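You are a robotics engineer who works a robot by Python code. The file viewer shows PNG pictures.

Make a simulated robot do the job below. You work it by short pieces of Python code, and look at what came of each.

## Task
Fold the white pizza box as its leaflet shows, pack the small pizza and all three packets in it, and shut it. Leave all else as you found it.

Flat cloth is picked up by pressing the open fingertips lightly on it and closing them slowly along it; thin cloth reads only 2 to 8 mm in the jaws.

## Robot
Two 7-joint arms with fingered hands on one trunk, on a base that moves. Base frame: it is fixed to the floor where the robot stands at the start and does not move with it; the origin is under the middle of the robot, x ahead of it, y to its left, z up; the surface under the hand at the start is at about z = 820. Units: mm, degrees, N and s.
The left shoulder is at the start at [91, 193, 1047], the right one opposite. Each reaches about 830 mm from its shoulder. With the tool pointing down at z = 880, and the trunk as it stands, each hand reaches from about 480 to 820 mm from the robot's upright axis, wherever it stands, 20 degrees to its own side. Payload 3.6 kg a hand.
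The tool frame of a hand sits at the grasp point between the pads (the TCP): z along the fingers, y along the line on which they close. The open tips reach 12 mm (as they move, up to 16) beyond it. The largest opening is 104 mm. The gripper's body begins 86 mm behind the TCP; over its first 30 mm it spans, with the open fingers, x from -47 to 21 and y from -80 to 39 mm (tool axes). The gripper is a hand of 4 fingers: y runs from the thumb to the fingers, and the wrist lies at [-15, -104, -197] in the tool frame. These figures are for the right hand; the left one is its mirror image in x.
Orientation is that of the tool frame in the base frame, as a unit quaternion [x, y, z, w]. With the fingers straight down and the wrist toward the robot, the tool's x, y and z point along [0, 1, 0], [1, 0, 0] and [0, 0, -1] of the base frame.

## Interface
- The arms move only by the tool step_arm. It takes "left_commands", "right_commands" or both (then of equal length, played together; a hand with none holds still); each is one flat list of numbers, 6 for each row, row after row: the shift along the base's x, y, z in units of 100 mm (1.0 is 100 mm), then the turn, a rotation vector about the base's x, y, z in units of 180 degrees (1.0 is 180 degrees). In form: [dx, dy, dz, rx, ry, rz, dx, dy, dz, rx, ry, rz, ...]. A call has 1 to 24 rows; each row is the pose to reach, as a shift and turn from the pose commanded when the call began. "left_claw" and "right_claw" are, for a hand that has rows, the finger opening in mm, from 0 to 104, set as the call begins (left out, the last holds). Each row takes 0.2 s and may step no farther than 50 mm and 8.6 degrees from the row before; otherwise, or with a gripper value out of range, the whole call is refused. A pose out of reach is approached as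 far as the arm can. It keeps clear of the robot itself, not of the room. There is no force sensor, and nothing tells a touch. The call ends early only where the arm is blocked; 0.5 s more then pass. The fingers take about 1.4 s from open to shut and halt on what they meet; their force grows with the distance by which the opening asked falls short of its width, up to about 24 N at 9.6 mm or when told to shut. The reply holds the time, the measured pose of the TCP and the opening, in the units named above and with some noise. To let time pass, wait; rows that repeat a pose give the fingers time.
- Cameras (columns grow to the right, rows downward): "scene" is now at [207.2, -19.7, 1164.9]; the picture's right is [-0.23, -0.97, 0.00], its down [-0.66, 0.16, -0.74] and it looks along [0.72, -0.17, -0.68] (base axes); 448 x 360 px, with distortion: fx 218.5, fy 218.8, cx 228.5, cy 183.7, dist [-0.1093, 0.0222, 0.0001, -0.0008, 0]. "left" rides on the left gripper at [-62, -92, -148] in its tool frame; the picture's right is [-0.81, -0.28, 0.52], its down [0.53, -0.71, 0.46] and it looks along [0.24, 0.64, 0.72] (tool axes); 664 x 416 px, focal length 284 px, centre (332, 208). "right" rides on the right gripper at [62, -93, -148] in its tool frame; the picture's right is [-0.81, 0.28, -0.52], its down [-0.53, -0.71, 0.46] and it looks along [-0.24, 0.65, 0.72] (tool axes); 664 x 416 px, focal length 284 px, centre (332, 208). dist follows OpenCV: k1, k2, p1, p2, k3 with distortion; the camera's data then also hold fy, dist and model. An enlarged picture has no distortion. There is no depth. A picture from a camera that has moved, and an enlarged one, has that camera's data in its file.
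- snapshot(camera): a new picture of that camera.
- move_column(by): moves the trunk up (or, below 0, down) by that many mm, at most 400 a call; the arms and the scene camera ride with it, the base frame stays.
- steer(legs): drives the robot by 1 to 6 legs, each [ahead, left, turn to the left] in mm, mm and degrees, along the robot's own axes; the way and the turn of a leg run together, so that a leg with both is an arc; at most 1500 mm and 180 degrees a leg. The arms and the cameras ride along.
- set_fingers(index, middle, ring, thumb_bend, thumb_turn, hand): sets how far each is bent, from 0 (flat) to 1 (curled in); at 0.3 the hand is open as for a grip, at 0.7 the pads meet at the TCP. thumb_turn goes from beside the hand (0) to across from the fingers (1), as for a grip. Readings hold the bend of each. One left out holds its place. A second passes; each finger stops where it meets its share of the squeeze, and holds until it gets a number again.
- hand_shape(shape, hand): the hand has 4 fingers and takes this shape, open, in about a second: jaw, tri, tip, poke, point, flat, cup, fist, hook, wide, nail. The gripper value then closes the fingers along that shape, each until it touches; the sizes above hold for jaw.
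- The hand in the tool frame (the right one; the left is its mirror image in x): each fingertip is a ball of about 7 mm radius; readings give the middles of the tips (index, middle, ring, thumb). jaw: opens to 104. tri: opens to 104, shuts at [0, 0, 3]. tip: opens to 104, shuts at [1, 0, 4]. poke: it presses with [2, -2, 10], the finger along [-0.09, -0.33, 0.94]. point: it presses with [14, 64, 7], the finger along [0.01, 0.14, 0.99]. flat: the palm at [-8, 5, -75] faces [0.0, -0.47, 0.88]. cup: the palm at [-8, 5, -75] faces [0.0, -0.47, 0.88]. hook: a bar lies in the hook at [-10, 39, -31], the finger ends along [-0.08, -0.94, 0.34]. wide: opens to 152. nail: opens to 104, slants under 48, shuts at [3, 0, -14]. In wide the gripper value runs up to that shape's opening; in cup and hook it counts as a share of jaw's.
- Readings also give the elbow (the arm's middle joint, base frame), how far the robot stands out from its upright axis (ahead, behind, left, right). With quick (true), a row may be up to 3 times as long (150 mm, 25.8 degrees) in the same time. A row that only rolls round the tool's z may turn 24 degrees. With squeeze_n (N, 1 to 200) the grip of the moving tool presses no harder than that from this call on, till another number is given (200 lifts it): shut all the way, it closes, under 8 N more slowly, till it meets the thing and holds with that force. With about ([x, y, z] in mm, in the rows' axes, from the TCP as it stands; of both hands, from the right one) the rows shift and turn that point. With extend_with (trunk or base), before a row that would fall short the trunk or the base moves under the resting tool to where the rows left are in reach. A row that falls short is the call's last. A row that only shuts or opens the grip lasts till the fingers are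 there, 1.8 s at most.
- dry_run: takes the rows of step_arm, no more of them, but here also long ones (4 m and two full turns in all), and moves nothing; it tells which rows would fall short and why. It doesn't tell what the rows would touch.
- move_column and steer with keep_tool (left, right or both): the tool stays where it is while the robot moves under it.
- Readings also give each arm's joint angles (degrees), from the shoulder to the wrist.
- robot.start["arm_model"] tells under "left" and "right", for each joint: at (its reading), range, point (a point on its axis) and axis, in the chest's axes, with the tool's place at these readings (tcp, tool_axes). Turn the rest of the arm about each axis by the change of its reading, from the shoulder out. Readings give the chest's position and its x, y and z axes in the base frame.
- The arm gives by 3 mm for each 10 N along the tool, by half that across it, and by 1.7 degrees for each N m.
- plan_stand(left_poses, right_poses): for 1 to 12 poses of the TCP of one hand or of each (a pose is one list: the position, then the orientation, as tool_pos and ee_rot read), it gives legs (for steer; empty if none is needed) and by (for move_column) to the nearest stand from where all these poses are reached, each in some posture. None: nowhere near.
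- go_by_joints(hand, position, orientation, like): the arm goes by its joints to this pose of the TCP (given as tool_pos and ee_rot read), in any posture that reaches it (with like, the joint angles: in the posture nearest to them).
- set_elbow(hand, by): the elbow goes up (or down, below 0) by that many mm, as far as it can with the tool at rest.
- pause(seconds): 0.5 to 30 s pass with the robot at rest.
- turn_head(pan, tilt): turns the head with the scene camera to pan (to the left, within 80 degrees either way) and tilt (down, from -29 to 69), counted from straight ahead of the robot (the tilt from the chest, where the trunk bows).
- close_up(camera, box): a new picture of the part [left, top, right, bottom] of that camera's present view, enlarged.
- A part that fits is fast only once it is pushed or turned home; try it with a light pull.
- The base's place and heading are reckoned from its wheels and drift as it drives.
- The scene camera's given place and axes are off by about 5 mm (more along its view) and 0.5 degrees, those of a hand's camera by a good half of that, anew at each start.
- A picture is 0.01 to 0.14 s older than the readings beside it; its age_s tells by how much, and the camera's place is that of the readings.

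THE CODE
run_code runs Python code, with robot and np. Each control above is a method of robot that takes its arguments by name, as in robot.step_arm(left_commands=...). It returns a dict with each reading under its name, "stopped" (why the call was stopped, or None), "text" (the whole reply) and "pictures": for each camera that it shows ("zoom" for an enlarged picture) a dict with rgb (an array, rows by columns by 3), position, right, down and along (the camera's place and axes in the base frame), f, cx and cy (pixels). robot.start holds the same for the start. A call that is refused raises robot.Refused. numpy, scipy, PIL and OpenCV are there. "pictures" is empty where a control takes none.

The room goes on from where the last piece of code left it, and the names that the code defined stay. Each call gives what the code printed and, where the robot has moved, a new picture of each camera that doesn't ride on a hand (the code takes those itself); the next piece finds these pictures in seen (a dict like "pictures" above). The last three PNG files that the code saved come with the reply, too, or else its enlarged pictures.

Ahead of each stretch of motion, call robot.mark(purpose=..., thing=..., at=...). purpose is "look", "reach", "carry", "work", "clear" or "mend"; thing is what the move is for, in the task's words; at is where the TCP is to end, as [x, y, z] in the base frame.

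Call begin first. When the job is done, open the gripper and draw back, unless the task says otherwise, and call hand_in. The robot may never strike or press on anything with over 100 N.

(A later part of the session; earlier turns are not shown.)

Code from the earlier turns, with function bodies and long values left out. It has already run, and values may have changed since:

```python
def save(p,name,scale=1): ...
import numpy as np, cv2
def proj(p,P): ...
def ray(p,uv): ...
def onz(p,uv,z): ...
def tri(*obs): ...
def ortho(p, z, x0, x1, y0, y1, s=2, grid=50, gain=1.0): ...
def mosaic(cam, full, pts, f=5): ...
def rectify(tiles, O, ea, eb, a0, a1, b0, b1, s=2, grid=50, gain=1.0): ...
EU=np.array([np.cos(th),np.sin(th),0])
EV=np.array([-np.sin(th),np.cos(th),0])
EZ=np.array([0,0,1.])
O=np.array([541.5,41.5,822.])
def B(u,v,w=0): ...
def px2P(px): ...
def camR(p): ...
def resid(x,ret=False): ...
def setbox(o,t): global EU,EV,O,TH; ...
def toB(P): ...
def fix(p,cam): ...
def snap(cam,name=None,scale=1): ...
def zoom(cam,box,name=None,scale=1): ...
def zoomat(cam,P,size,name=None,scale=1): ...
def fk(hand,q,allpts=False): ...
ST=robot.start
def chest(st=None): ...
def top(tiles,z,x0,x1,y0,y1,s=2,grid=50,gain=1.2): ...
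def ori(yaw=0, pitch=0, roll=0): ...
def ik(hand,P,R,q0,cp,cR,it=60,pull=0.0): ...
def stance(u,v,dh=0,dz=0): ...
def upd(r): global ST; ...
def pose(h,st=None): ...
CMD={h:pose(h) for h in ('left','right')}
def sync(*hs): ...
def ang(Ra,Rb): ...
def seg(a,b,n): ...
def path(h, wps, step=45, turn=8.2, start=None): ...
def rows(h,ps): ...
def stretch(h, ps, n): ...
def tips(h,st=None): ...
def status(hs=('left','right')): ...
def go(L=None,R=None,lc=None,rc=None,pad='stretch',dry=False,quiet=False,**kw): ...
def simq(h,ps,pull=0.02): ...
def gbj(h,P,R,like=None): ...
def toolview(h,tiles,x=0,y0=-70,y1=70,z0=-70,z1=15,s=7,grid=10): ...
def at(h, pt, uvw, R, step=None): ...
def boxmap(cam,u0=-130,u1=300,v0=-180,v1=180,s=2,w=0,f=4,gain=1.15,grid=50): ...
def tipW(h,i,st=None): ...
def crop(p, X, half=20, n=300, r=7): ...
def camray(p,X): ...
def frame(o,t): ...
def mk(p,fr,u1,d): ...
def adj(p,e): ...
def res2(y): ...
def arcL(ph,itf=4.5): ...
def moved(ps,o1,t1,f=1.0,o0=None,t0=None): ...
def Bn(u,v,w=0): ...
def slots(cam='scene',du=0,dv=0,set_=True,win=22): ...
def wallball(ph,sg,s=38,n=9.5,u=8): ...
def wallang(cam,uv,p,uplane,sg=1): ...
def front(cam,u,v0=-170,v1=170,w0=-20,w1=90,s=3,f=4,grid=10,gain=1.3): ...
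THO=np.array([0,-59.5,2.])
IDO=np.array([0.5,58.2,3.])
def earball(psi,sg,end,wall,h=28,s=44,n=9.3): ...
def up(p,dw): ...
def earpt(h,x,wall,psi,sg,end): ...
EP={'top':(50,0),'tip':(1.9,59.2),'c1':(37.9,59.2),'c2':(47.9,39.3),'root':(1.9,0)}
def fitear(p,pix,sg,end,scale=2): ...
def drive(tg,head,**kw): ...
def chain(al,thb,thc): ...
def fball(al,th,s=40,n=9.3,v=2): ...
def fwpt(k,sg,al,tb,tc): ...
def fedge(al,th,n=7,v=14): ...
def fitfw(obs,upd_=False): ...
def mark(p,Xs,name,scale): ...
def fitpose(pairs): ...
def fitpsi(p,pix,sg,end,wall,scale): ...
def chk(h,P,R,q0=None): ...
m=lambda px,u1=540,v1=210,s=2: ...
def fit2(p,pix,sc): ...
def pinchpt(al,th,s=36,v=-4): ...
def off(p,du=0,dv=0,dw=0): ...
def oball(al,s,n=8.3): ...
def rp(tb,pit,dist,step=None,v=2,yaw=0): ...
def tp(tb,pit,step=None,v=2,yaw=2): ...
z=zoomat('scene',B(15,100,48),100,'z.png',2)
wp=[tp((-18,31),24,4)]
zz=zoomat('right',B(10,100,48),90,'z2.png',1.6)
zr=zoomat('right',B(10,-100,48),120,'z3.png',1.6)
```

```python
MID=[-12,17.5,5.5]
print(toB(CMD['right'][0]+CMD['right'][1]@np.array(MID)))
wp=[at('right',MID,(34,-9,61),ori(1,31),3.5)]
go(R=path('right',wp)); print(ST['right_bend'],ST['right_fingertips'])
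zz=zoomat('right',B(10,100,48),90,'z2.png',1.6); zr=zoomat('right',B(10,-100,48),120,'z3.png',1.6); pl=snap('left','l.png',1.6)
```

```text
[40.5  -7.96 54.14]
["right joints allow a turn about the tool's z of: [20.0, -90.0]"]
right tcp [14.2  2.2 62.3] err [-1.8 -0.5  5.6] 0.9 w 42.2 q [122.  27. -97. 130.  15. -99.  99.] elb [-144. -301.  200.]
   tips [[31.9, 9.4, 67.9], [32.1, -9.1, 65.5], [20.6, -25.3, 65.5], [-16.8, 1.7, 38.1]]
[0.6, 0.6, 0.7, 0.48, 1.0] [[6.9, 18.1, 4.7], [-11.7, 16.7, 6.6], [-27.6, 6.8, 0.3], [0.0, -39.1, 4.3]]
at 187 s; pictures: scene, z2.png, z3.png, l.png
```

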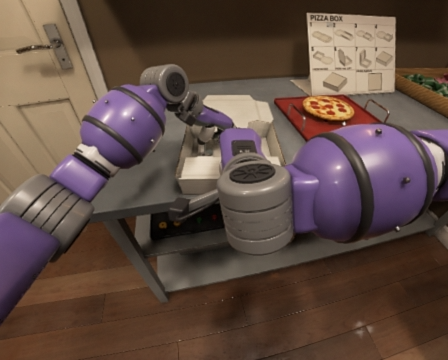

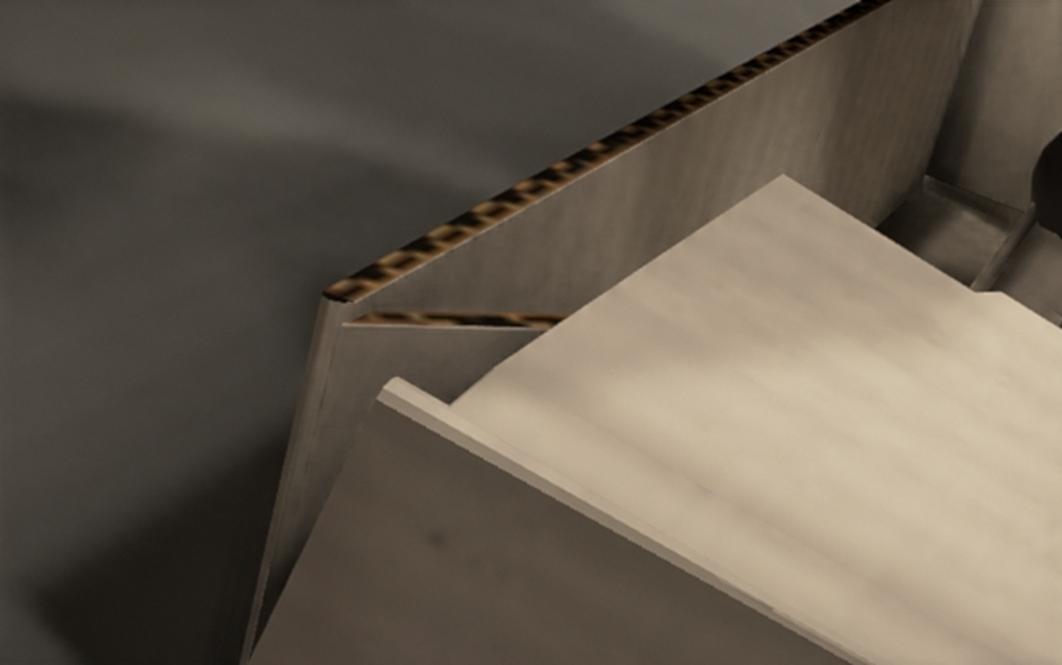

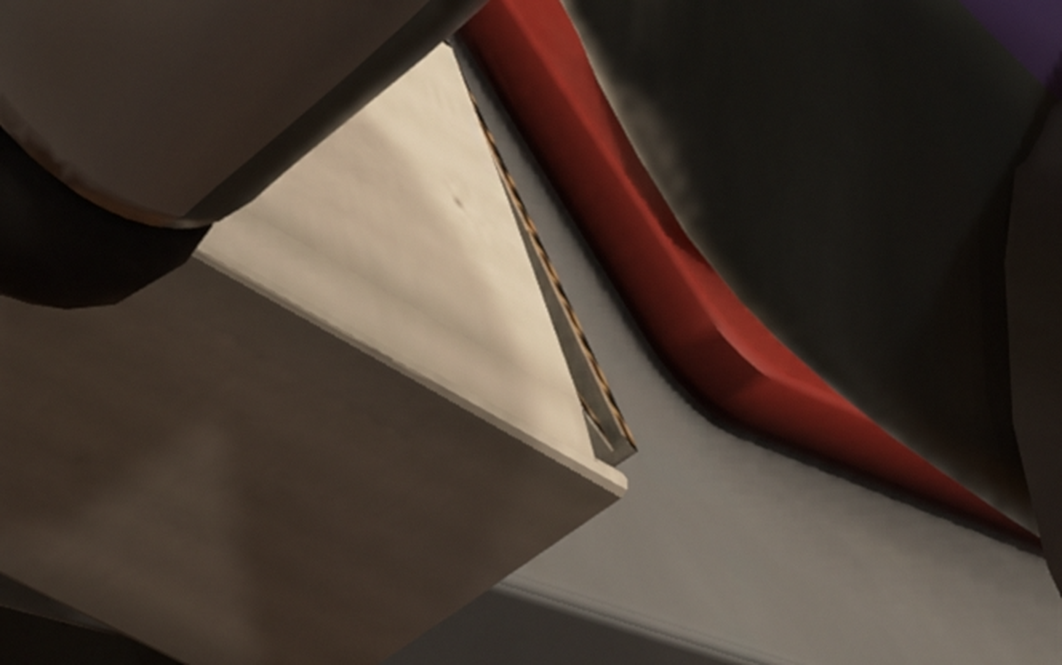

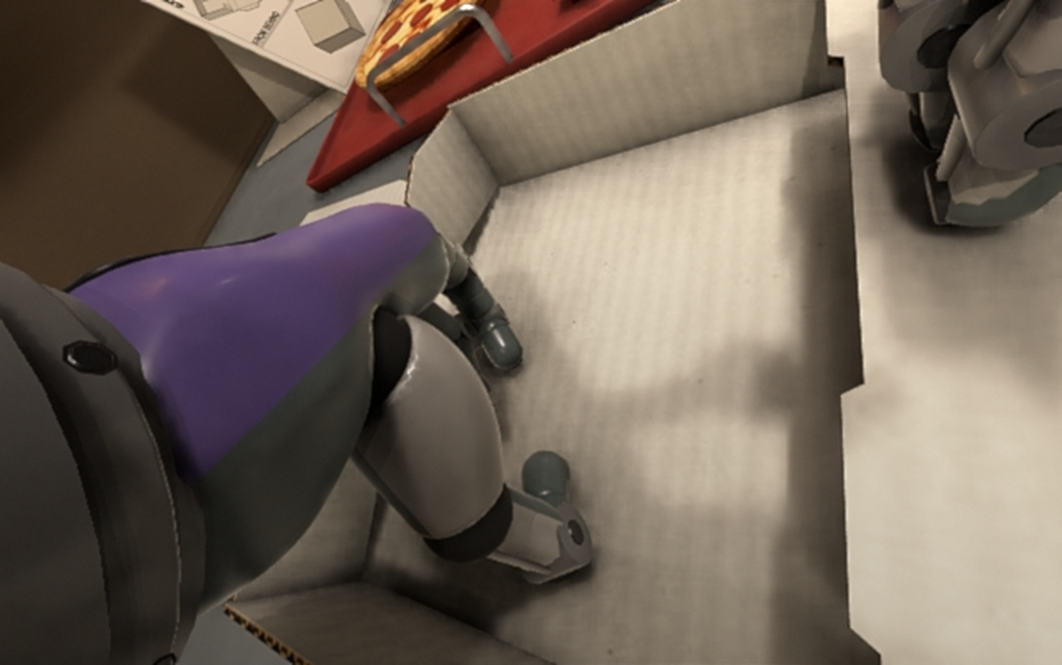

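```python
for nm,pp,sc,pts in (('L r',zz,1.6,[((330,298),49),((346,324),47.5),((545,328),50),((390,385),50.5),((783,175),58)]),('R r',zr,1.6,[((634,450),49.5),((612,448),47.5),((584,410),50),((625,488),50.5)])):
    print(nm,[toB(onz(pp,np.array(uv)/sc,O[2]+w)).round(1).tolist() for uv,w in pts])
cp,cR=chest()
for nm,w in (('Lw',at('left',THO,(115,120,40),ori(-80,-15))),('Lw',at('left',THO,(115,120,40),ori(-65,-15))),('Rw',at('left',IDO,(160,-120,40),ori(-90,15))),('Rw',at('left',IDO,(160,-120,40),ori(-80,15))),('Rw',at('left',IDO,(160,-120,40),ori(-70,15)))):
    chk('left',*w); print('   cam',toB(w[0]+w[1]@np.array([-62,-92,-148])).round(),'wrist',toB(w[0]+w[1]@np.array([15,-104,-197])).round())
P,R=pose('right')
print([toB(P+R@np.array(x)).round().tolist() for x in ([21,39,-86],[21,39,-116],[21,45,-55],[62,-93,-148],[-15,-104,-197])])
```

```text
L r [[-1.9, 111.4, 49.0], [-1.6, 109.6, 47.5], [8.7, 99.3, 50.0], [-10.3, 102.2, 50.5], [43.5, 95.2, 58.0]]
R r [[-2.4, -106.8, 49.5], [-1.1, -106.2, 47.5], [-1.3, -99.5, 50.0], [-10.9, -99.8, 50.5]]
left [125.  63.  27.] [115.  12. -57.  50.  78. -90. -46.] err 0.0 margin 25 elb [-122.  239.  181.]
   cam [ 55. 102. 193.] wrist [131. 114. 244.]
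left [140.  67.  27.] [114.  12. -56.  50.  72. -88. -33.] err 0.0 margin 27 elb [-123.  240.  179.]
   cam [ 62.  87. 193.] wrist [132. 119. 244.]
left [160. -63.  28.] [119.  -8. -38.   8.  88. -79. -81.] err 14.3 margin 6 elb [-124.  139.  212.]
   cam [ 98.  64. 147.] wrist [174.  88. 191.]
left [150. -64.  28.] [107.   3. -42.  42.  84. -73. -56.] err 0.0 margin 26 elb [-127.  194.  145.]
   cam [ 66.  51. 147.] wrist [138.  88. 191.]
left [140. -67.  28.] [101.   8. -44.  61.  75. -67. -36.] err 0.0 margin 31 elb [-138.  222.  113.]
   cam [ 38.  32. 147.] wrist [102.  81. 191.]
[[2.0, 22.0, 156.0], [-14.0, 22.0, 182.0], [23.0, 23.0, 133.0], [-144.0, 61.0, 140.0], [-178.0, -17.0, 175.0]]
at 187 s; pictures: none, as the robot has not moved
```

```python
P0,R0=CMD['left']
wp=[(P0+np.array([0,0,22.]),R0,15),at('left',IDO,(170,-75,72),ori(-72,10),25),at('left',IDO,(160,-118,72),ori(-80,17),25),at('left',IDO,(160,-126,60),ori(-80,17),15),at('left',IDO,(160,-124,45),ori(-80,17),10)]
for w in wp: print(toB(w[0]).round(),'cam',toB(w[0]+w[1]@np.array([-62,-92,-148])).round(),'thumb',toB(w[0]+w[1]@np.array(THO)).round())
robot.mark(purpose='mend',thing='right side wall and ear of the pizza box',at=wp[-1][0].tolist())
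go(L=path('left',wp),lc=104); status(['right'])
p=snap('scene','s.png',2.5); pl=snap('left','l.png',1.6); pr=snap('right','r.png',1.6)
```

```text
[149.  34.   8.] cam [ 46.  74. 156.] thumb [115.  83.   6.]
[152. -20.  65.] cam [ 57.  71. 195.] thumb [134.  35.  53.]
[150. -62.  58.] cam [ 66.  56. 172.] thumb [140.  -7.  39.]
[150. -70.  46.] cam [ 66.  48. 160.] thumb [140. -15.  27.]
[150. -68.  31.] cam [ 66.  50. 145.] thumb [140. -13.  12.]
["left joints allow a turn about the tool's z of: [10.0, -60.0]"]
left tcp [151.6 -69.6  32.9] err [ 1.9 -1.2  2.1] 0.3 w 92.8 q [105.   1. -35.  44.  79. -74. -57.] elb [-129.  188.  137.]
   tips [[161.3, -124.8, 47.2], [158.0, -51.6, 77.0], [172.8, -42.8, 84.5], [142.0, -13.3, 13.8]]
right tcp [16.   2.3 60.8] err [ 0.1 -0.3  4.1] 0.5 w 42.2 q [122.  27. -97. 129.  15. -99.  99.] elb [-142. -301.  201.]
   tips [[33.8, 9.5, 66.3], [33.9, -8.2, 63.6], [22.5, -25.2, 64.1], [-15.1, 1.8, 36.8]]
at 192 s; pictures: scene, s.png, l.png, r.png
```

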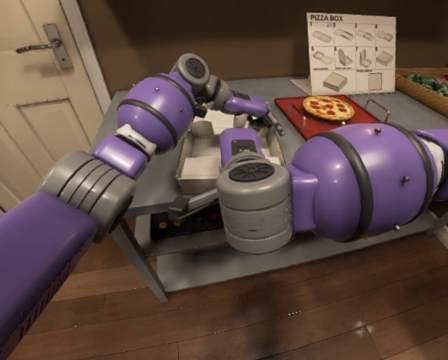

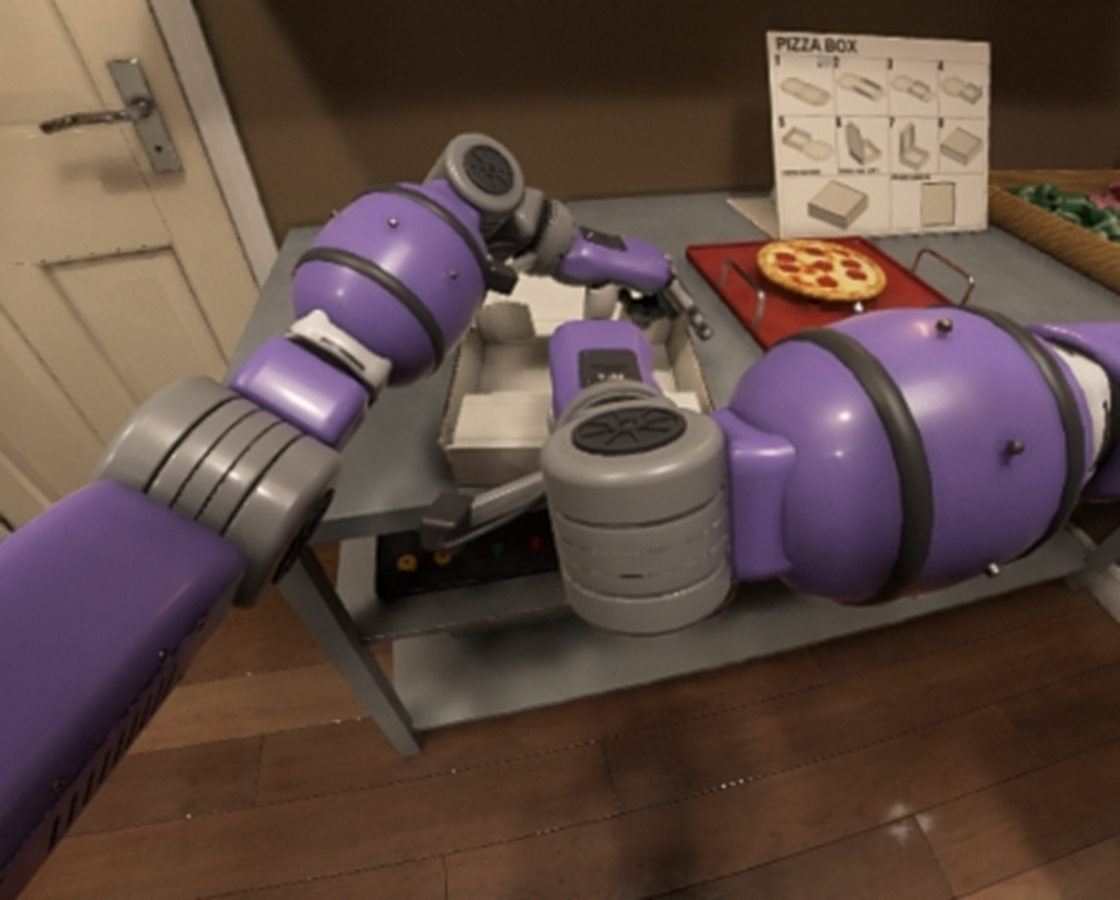

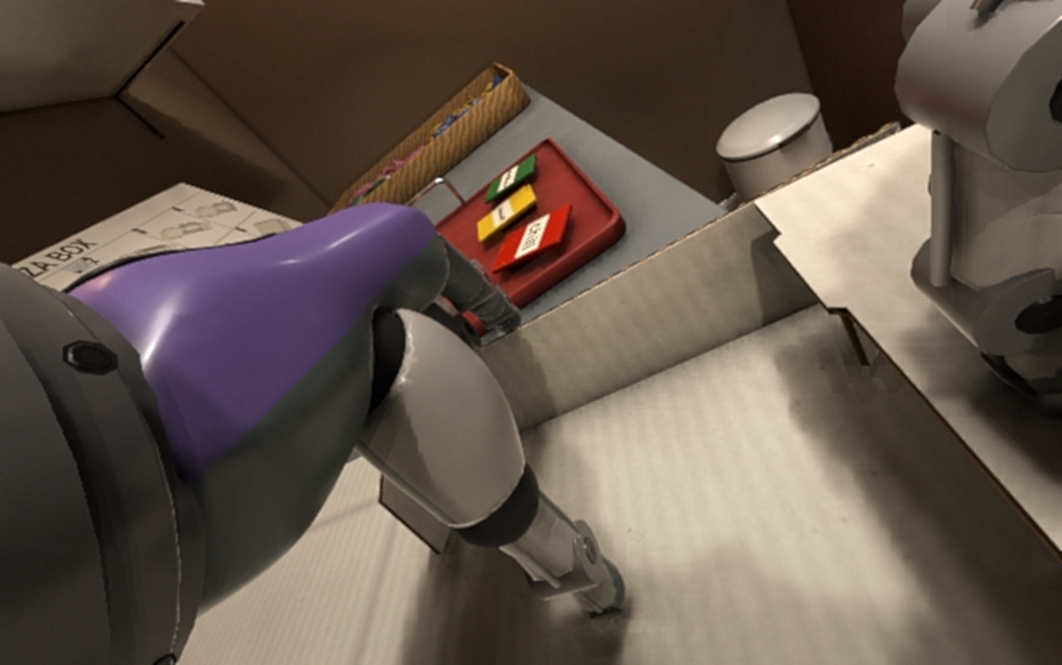

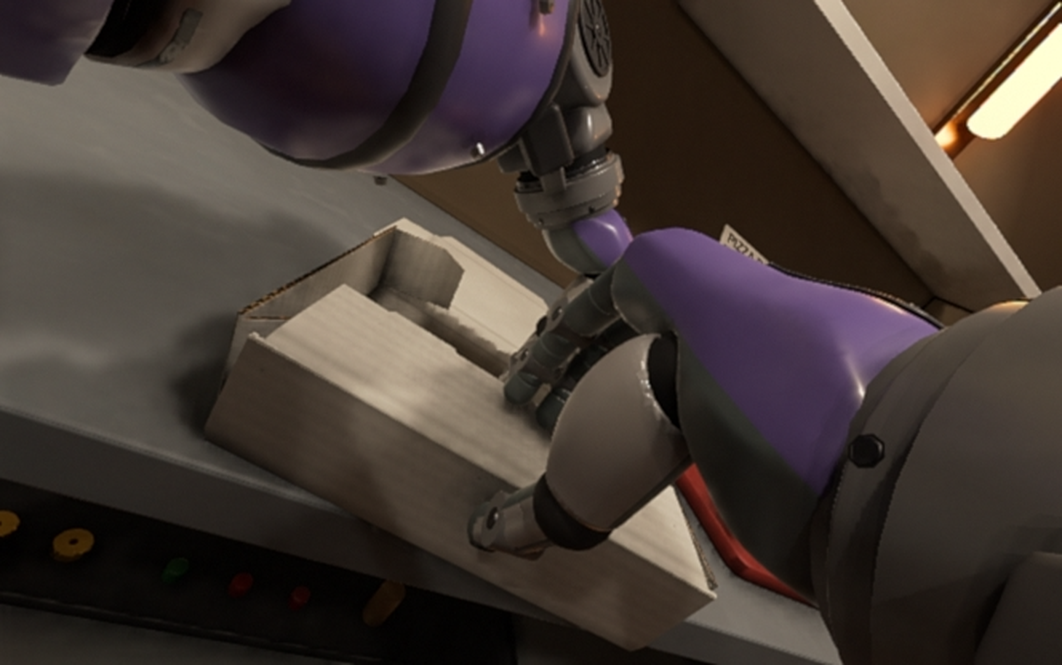

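```python
z0=zoomat('right',B(10,-100,48),120,'z2.png',1.6)
wp=[at('left',IDO,(160,-118,40),ori(-80,17),5),at('left',IDO,(160,-110.5,36.5),ori(-80,17),3)]
go(L=path('left',wp)); status(['right'])
zr=zoomat('right',B(10,-100,48),120,'z3.png',1.6); pl=snap('left','l.png',1.6)
```

```text
["left joints allow a turn about the tool's z of: [10.0, -70.0]"]
left tcp [150.5 -58.   27.7] err [ 0.8 -3.1  5.4] 0.4 w 97.6 q [104.   2. -34.  45.  79. -75. -57.] elb [-128.  197.  129.]
   tips [[160.0, -114.6, 43.8], [156.7, -40.0, 71.8], [171.5, -31.0, 79.4], [141.3, -4.5, 8.7]]
right tcp [15.6  2.3 60.7] err [-0.4 -0.4  4. ] 0.5 w 42.2 q [122.  27. -97. 129.  15. -99.  99.] elb [-142. -301.  201.]
   tips [[33.3, 9.5, 66.2], [33.5, -8.3, 63.5], [22.0, -25.2, 64.0], [-15.5, 1.8, 36.7]]
at 197 s; pictures: scene, z2.png, z3.png, l.png
```

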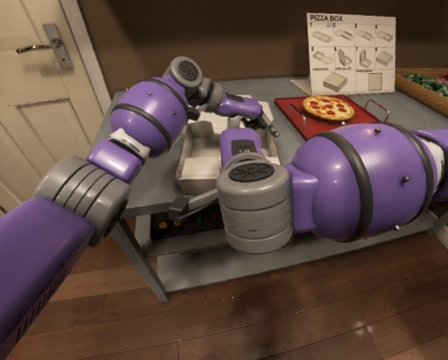

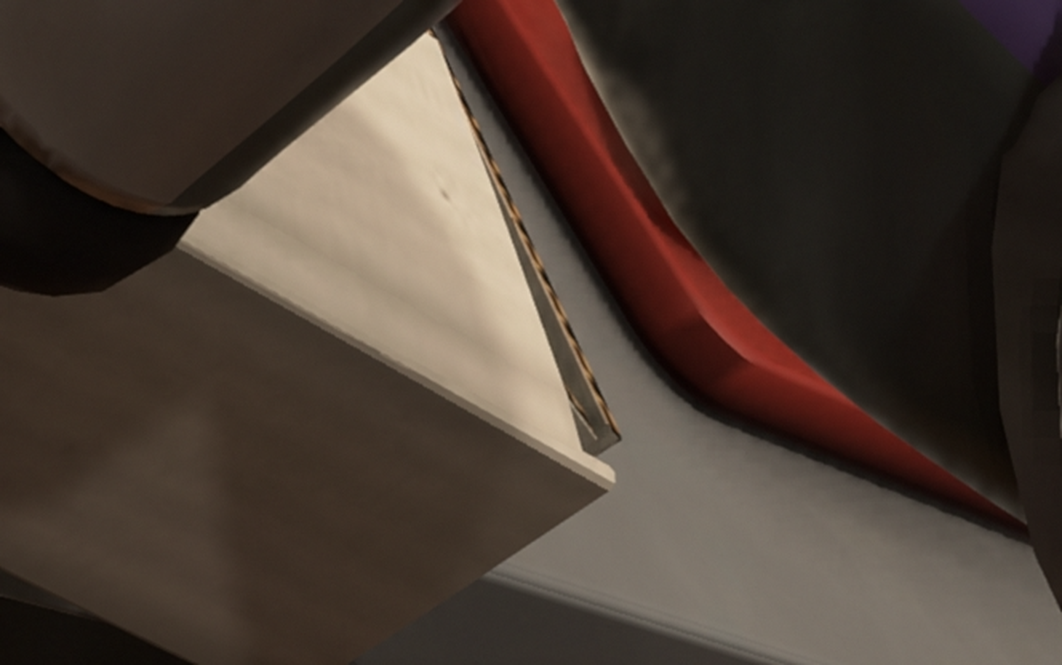

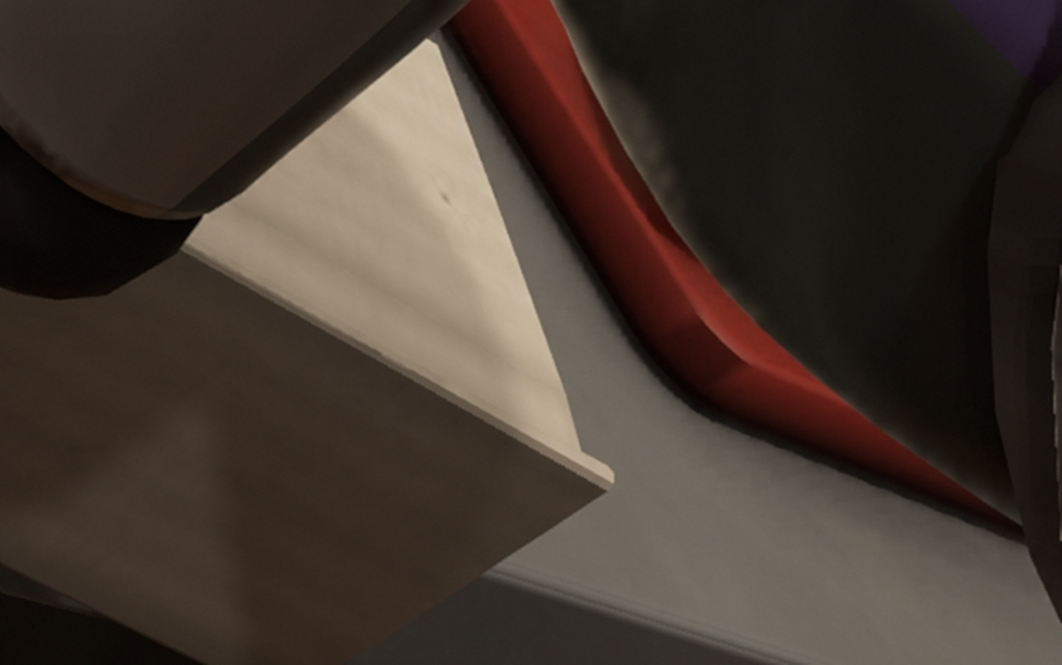

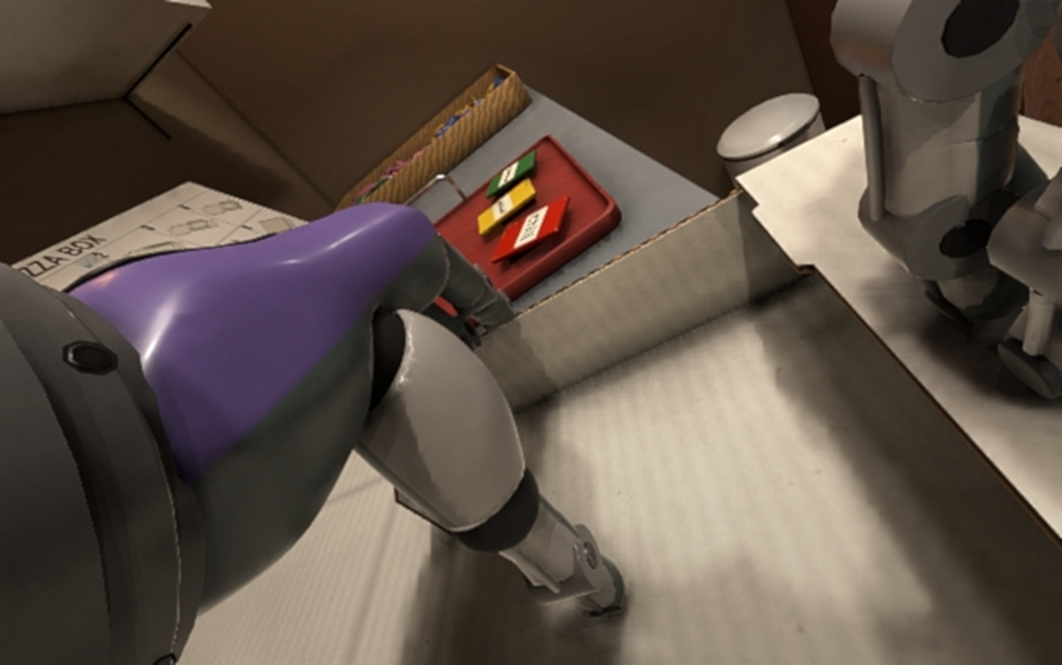

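```python
print([toB(onz(pl,np.array(uv)/1.6,O[2]+w)).round(1).tolist() for uv,w in (((530,308),50),((735,194),50),((560,390),0),((750,305),0),((735,178),57),((860,116),54))])
print(toB(pl['position']))
zl=zoomat('left',B(30,-80,30),120,'z2.png',1.6)
z=zoomat('scene',B(15,100,48),100,'z.png',2)
```

```text
[[141.2, -100.3, 50.0], [51.8, -99.7, 50.0], [158.4, -101.3, 0.0], [63.6, -99.7, 0.0], [50.2, -97.0, 57.0], [11.7, -97.1, 54.0]]
[ 70.23  59.41 139.61]
at 200 s; pictures: z2.png, z.png
```

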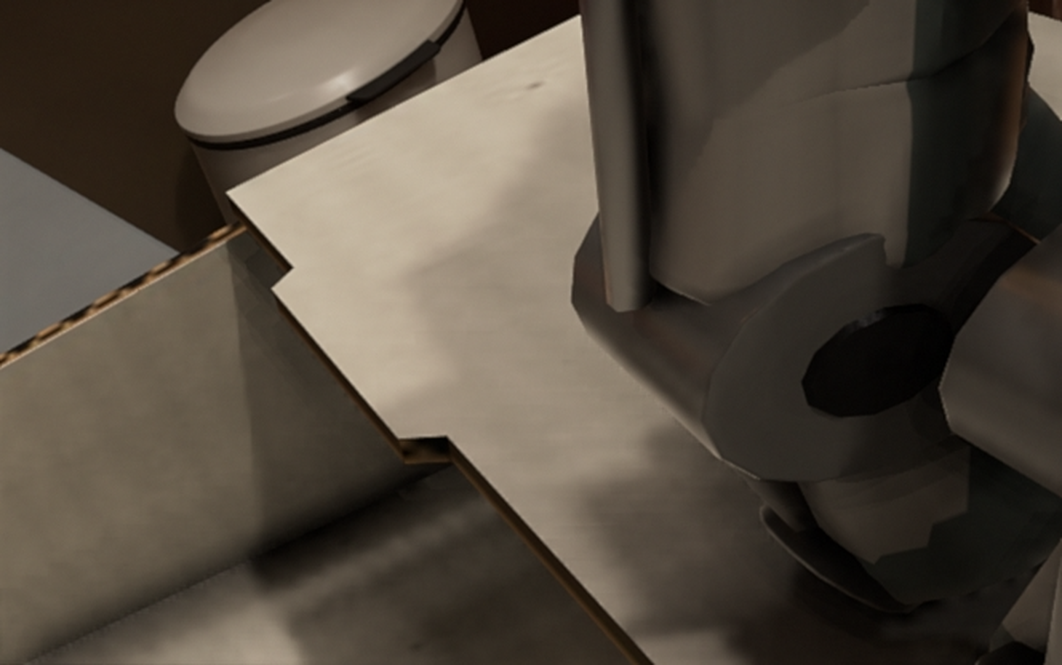

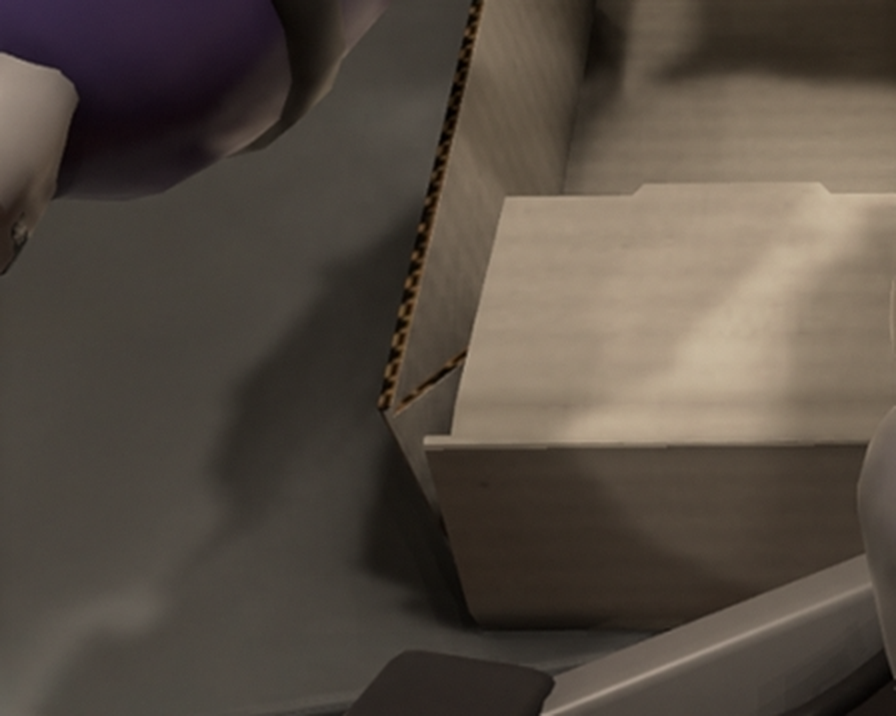

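```python
P,R=CMD['right']
robot.mark(purpose='work',thing='front wall of the pizza box',at=(P+7*EU).tolist())
go(R=path('right',[(P+7*EU+0.5*EZ,R,3.5)])); print(ST['right_bend'],ST['right_fingertips'])
zl=zoomat('left',B(30,-80,30),120,'z2.png',1.6)
z=zoomat('scene',B(15,100,48),100,'z.png',2); zr=zoomat('right',B(10,-100,48),120,'z3.png',1.6)
```

```text
["right joints allow a turn about the tool's z of: [70.0, -90.0]"]
right tcp [22.7  3.4 60.2] err [-0.3  0.7  3. ] 0.2 w 43.1 q [122.  27. -97. 128.  15. -98.  98.] elb [-142. -301.  202.]
   tips [[40.5, 10.6, 65.6], [37.9, -6.7, 61.6], [29.1, -24.1, 63.5], [-9.8, 2.2, 37.1]]
[0.6, 0.64, 0.7, 0.48, 1.0] [[6.9, 18.1, 4.7], [-10.3, 13.6, 6.6], [-27.6, 6.8, 0.3], [-0.7, -39.8, 3.0]]
at 203 s; pictures: scene, z2.png, z.png, z3.png
```

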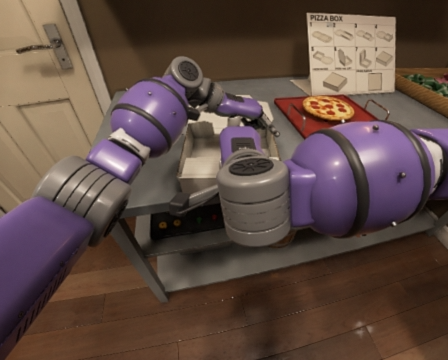

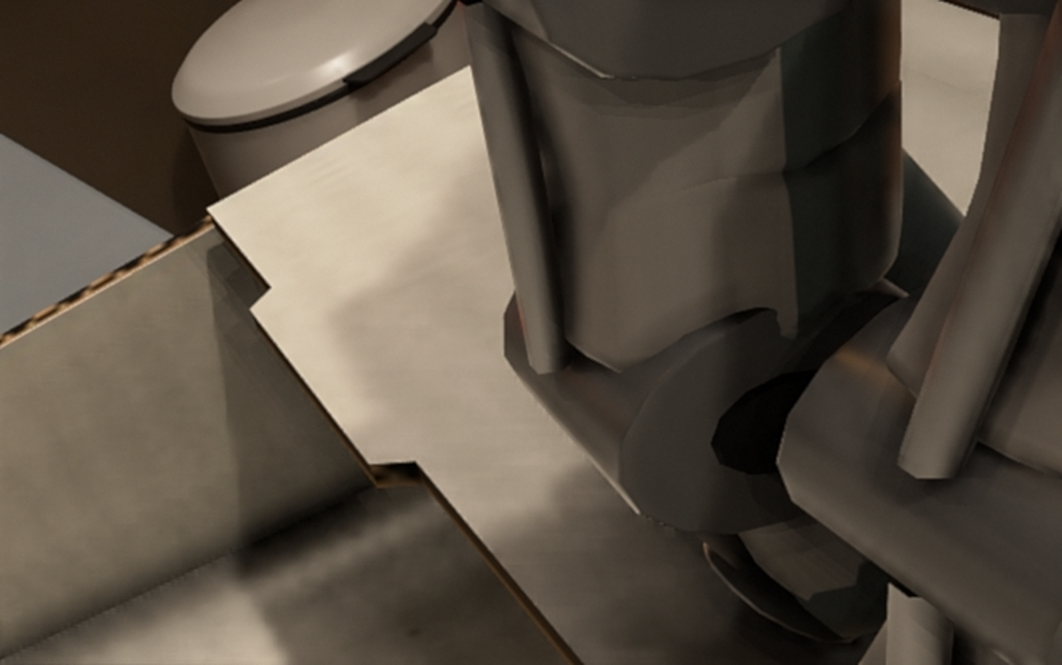

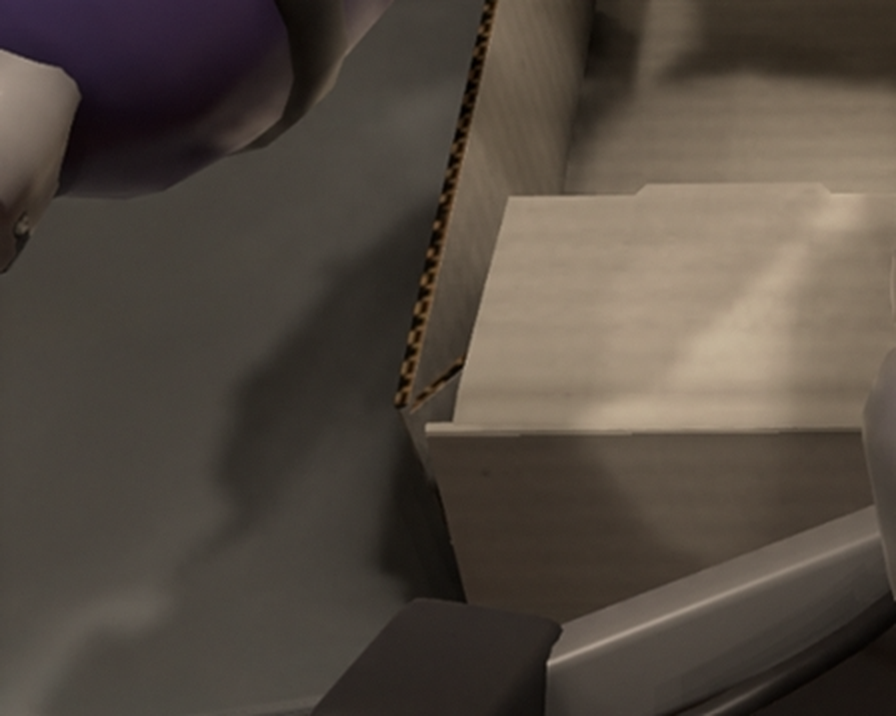

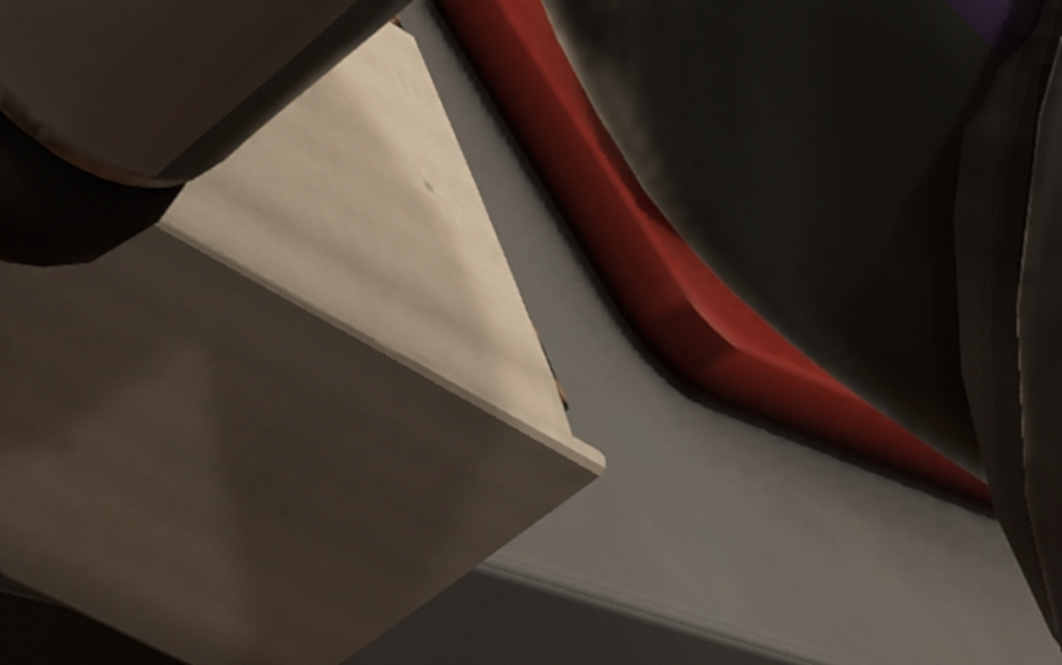

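```python
print([toB(onz(z,np.array(uv)/2,O[2]+w)).round(1).tolist() for uv,w in (((402,407),49.8),((412,410),47.8),((462,362),49.5),((428,431),51),((508,197),54),((850,428),51))])
print([toB(onz(zr,np.array(uv)/1.6,O[2]+w)).round(1).tolist() for uv,w in (((566,407),50),((603,470),50.5),((415,38),54))])
zz=zoomat('right',B(10,100,40),110,'z2.png',1.6); z=zoomat('scene',B(50,0,0),300,'z.png',2)
```

```text
[[1.5, 108.1, 49.8], [2.9, 107.0, 47.8], [13.0, 99.8, 49.5], [-5.7, 102.5, 51.0], [52.4, 96.4, 54.0], [-5.7, 33.5, 51.0]]
[[-1.8, -97.2, 50.0], [-9.0, -98.2, 50.5], [48.1, -92.5, 54.0]]
at 206 s; pictures: z2.png, z.png
```

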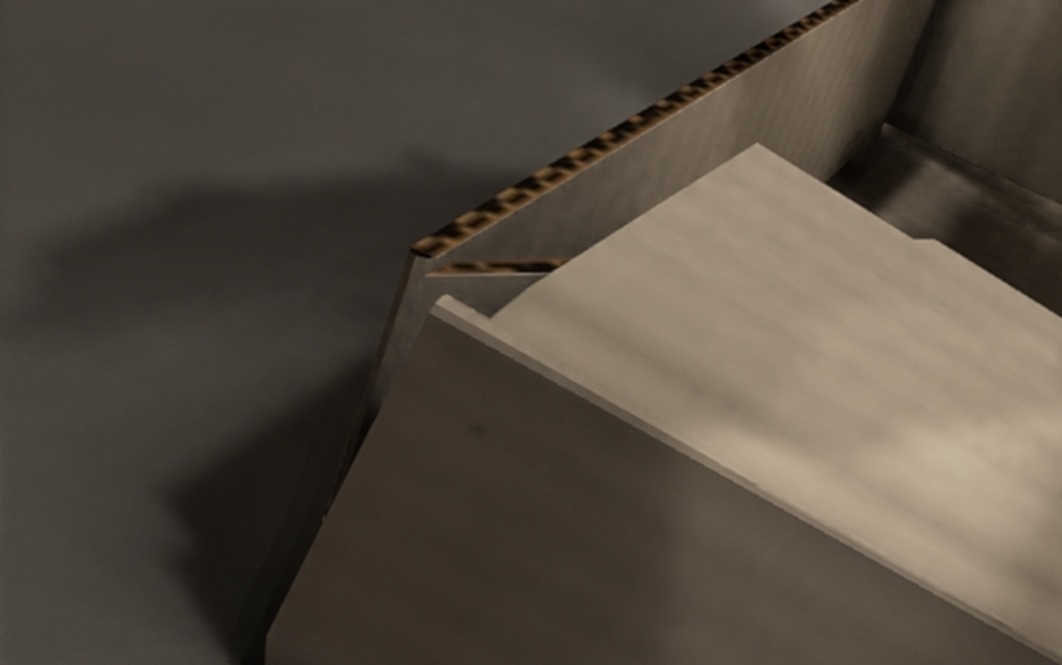

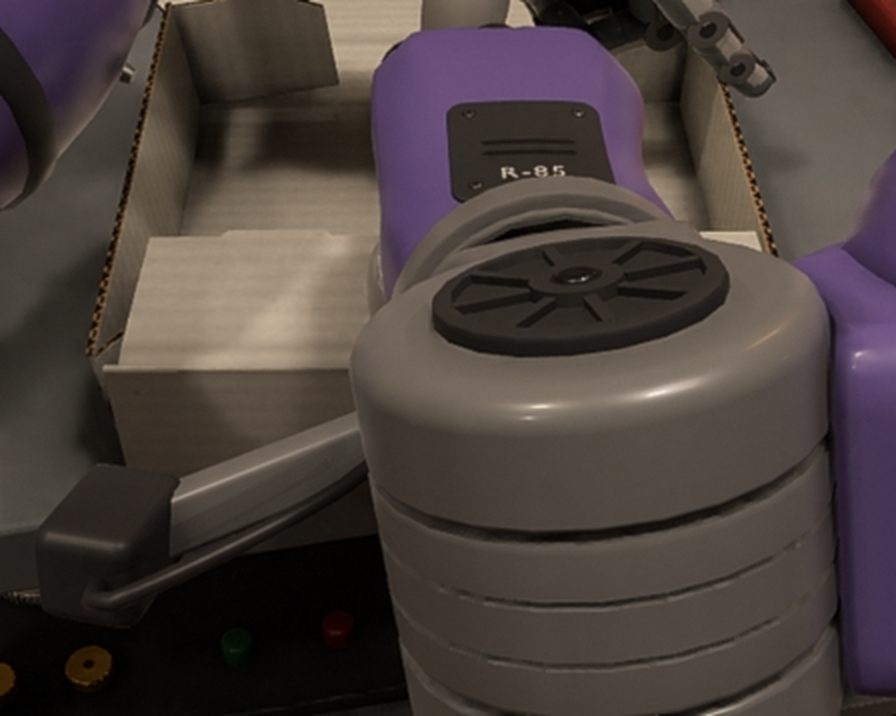

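```python
P,R=CMD['right']
go(R=path('right',[(P+3.2*EU,R,3.5)]))
wp=[at('left',IDO,(160,-121,44),ori(-80,17),8),at('left',IDO,(160,-120,70),ori(-80,15),20),at('left',[0,0,0],(145,10,66),ori(-75,0),35),at('left',THO,(120,122,70),ori(-72,-15),30),at('left',THO,(118,127,58),ori(-72,-16),15),at('left',THO,(118,122,42),ori(-72,-16),10),at('left',THO,(118,115,34.5),ori(-72,-16),3.5)]
for w in wp: print(toB(w[0]).round(),'cam',toB(w[0]+w[1]@np.array([-62,-92,-148])).round(),'thumb',toB(w[0]+w[1]@np.array(THO)).round(),'index',toB(w[0]+w[1]@np.array(IDO)).round())
robot.mark(purpose='mend',thing='left side wall and ear of the pizza box',at=wp[-1][0].tolist())
go(L=path('left',wp)); status(['right'])
zz=zoomat('right',B(10,100,40),110,'z2.png',1.6); z=zoomat('scene',B(15,100,48),100,'z.png',2); pl=snap('left','l.png',1.6)
```

```text
["right joints allow a turn about the tool's z of: [70.0, -80.0]"]
right tcp [23.5  3.1 59. ] err [-2.6  0.4  1.8] 0.2 w 43.9 q [122.  27. -97. 128.  15. -97.  98.] elb [-142. -305.  201.]
   tips [[41.3, 10.2, 64.4], [37.5, -7.2, 60.3], [30.0, -24.4, 62.2], [-10.1, 1.2, 34.9]]
[150. -65.  30.] cam [ 66.  53. 144.] thumb [140. -10.  11.] index [ 160. -121.   44.]
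[150. -64.  58.] cam [ 66.  51. 177.] thumb [140.  -8.  41.] index [ 160. -120.   70.]
[145.  10.  66.] cam [ 61.  83. 214.] thumb [130.  67.  64.] index [161. -46.  63.]
[138.  67.  57.] cam [ 63.  96. 223.] thumb [120. 122.  70.] index [156.  14.  39.]
[136.  72.  44.] cam [ 62.  98. 211.] thumb [118. 127.  58.] index [153.  20.  25.]
[136.  67.  28.] cam [ 62.  93. 195.] thumb [118. 122.  42.] index [153.  15.   9.]
[136.  60.  20.] cam [ 62.  86. 188.] thumb [118. 115.  34.] index [153.   8.   1.]
["left joints allow a turn about the tool's z of: [10.0, -80.0]"]
left tcp [136.9  59.9  25.1] err [ 1.1 -0.2  5.1] 0.7 w 93.7 q [112.   8. -49.  48.  67. -92. -41.] elb [-121.  224.  175.]
   tips [[154.0, 11.0, 7.9], [148.6, 53.3, 71.3], [163.6, 59.4, 81.0], [118.9, 116.0, 39.9]]
right tcp [24.2  2.3 58.4] err [-2.  -0.4  1.2] 0.1 w 44.2 q [122.  27. -97. 128.  15. -97.  98.] elb [-142. -305.  201.]
   tips [[42.0, 9.5, 63.8], [37.8, -9.1, 59.3], [30.6, -25.2, 61.7], [-9.5, 0.4, 34.3]]
at 213 s; pictures: scene, z2.png, z.png, l.png
```

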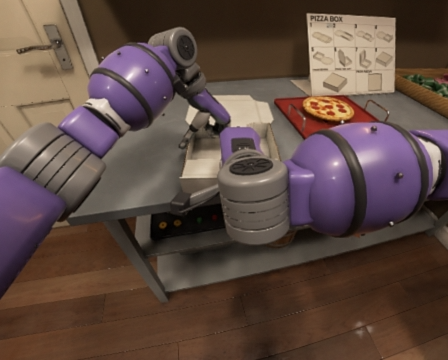

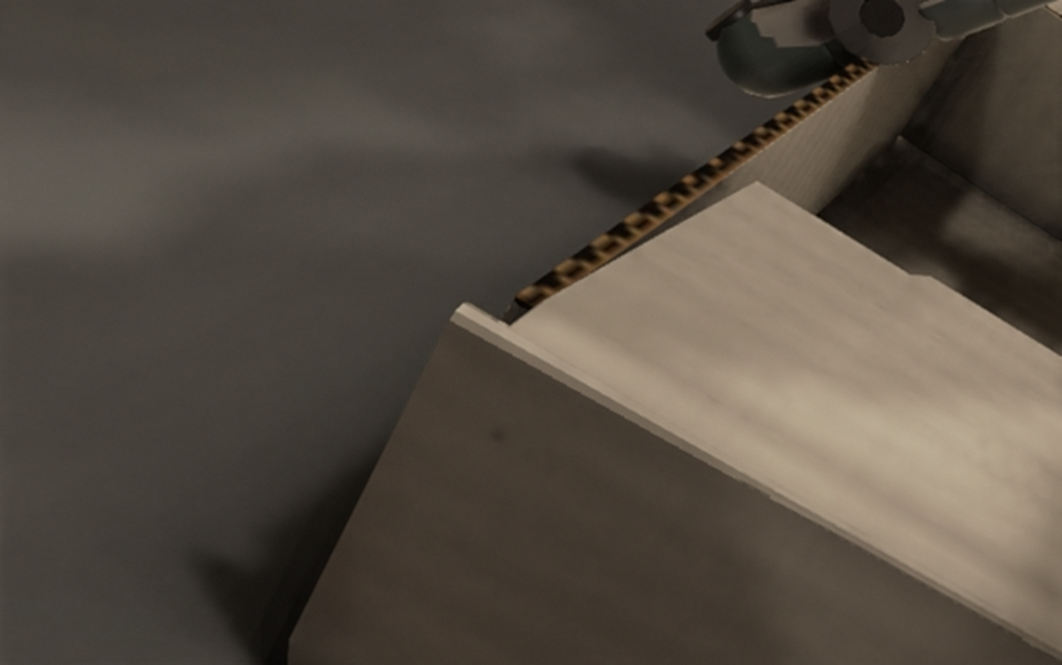

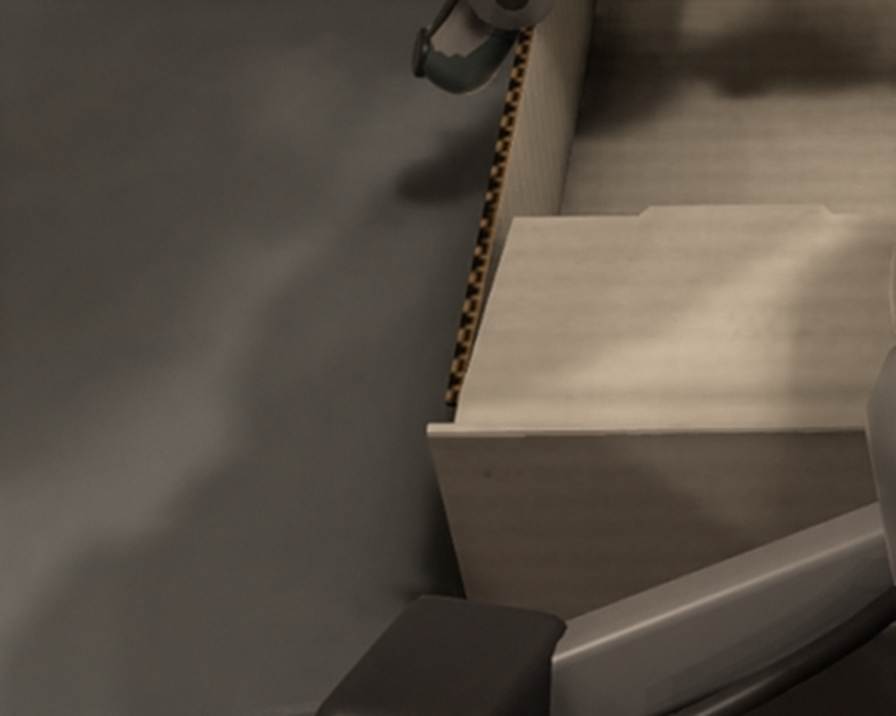

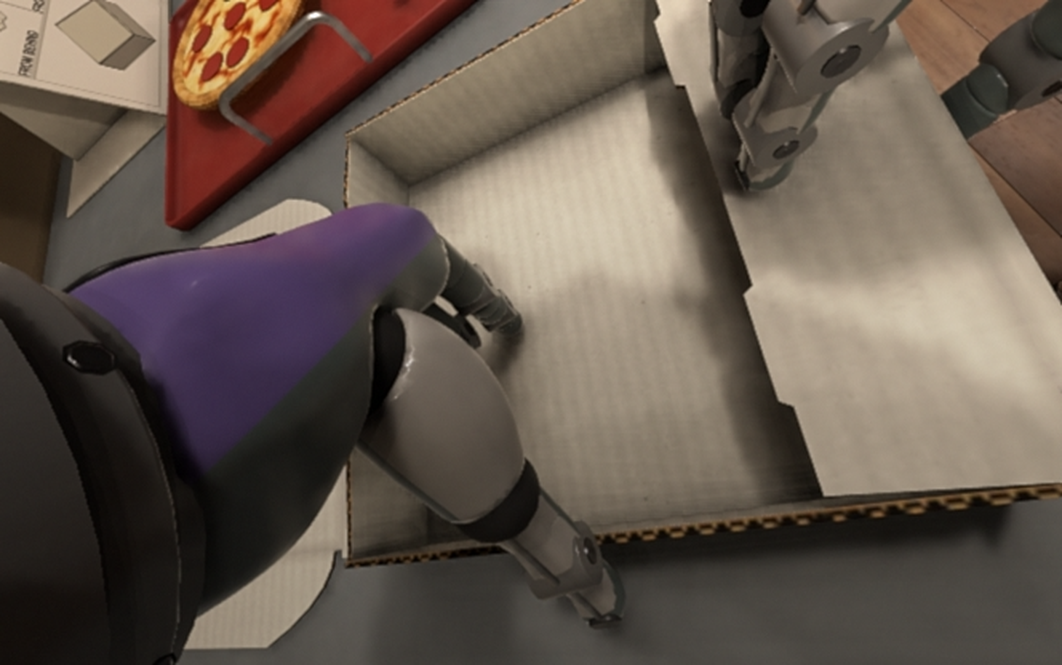

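```python
P,R=CMD['left']
robot.mark(purpose='work',thing='inner front wall of the pizza box',at=B(28,2,38).tolist())
go(L=path('left',[(P+2.5*EV,R,3)]),quiet=True)
upd(robot.set_fingers(hand='right',index=0.68,middle=0.68,ring=0.69)); status(['right']); print(ST['right_bend'],ST['right_fingertips'])
TB=[0,-40,3.5]
print(toB(CMD['right'][0]+CMD['right'][1]@np.array(TB)))
go(R=path('right',[at('right',TB,(-7.5,2,33),ori(1,14),5)])); print(ST['right_bend'],ST['right_fingertips'])
zz=zoomat('right',B(10,100,40),110,'z2.png',1.6); pr=snap('right','r.png',1.6); pl=snap('left','l.png',1.6)
```

```text
["left joints allow a turn about the tool's z of: [10.0, -80.0]"]
right tcp [24.5  2.1 58.3] err [-1.7 -0.6  1.1] 0.1 w 36.4 q [122.  27. -97. 128.  15. -97.  98.] elb [-140. -305.  202.]
   tips [[35.1, 7.8, 60.0], [35.7, -9.6, 59.5], [31.9, -24.5, 62.9], [-9.1, 0.2, 34.2]]
[0.69, 0.67, 0.69, 0.48, 1.0] [[5.5, 10.0, 4.1], [-11.9, 10.0, 4.6], [-26.7, 8.3, -0.4], [-1.3, -41.3, 3.3]]
[-6.32  2.12 33.6 ]
["right joints allow a turn about the tool's z of: [40.0, -200.0]"]
right tcp [29.8  3.8 51.7] err [-0.7  1.1  5.7] 0.2 w 36.1 q [124.  27. -89. 119.  37. -91.  90.] elb [-141. -303.  215.]
   tips [[40.4, 9.5, 50.2], [42.9, -7.6, 50.9], [38.2, -22.8, 54.2], [-9.4, 1.7, 38.4]]
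[0.68, 0.65, 0.69, 0.49, 1.0] [[5.5, 10.0, 4.1], [-11.6, 12.3, 4.0], [-26.7, 8.3, -0.4], [-1.3, -41.3, 3.3]]
at 218 s; pictures: scene, z2.png, r.png, l.png
```

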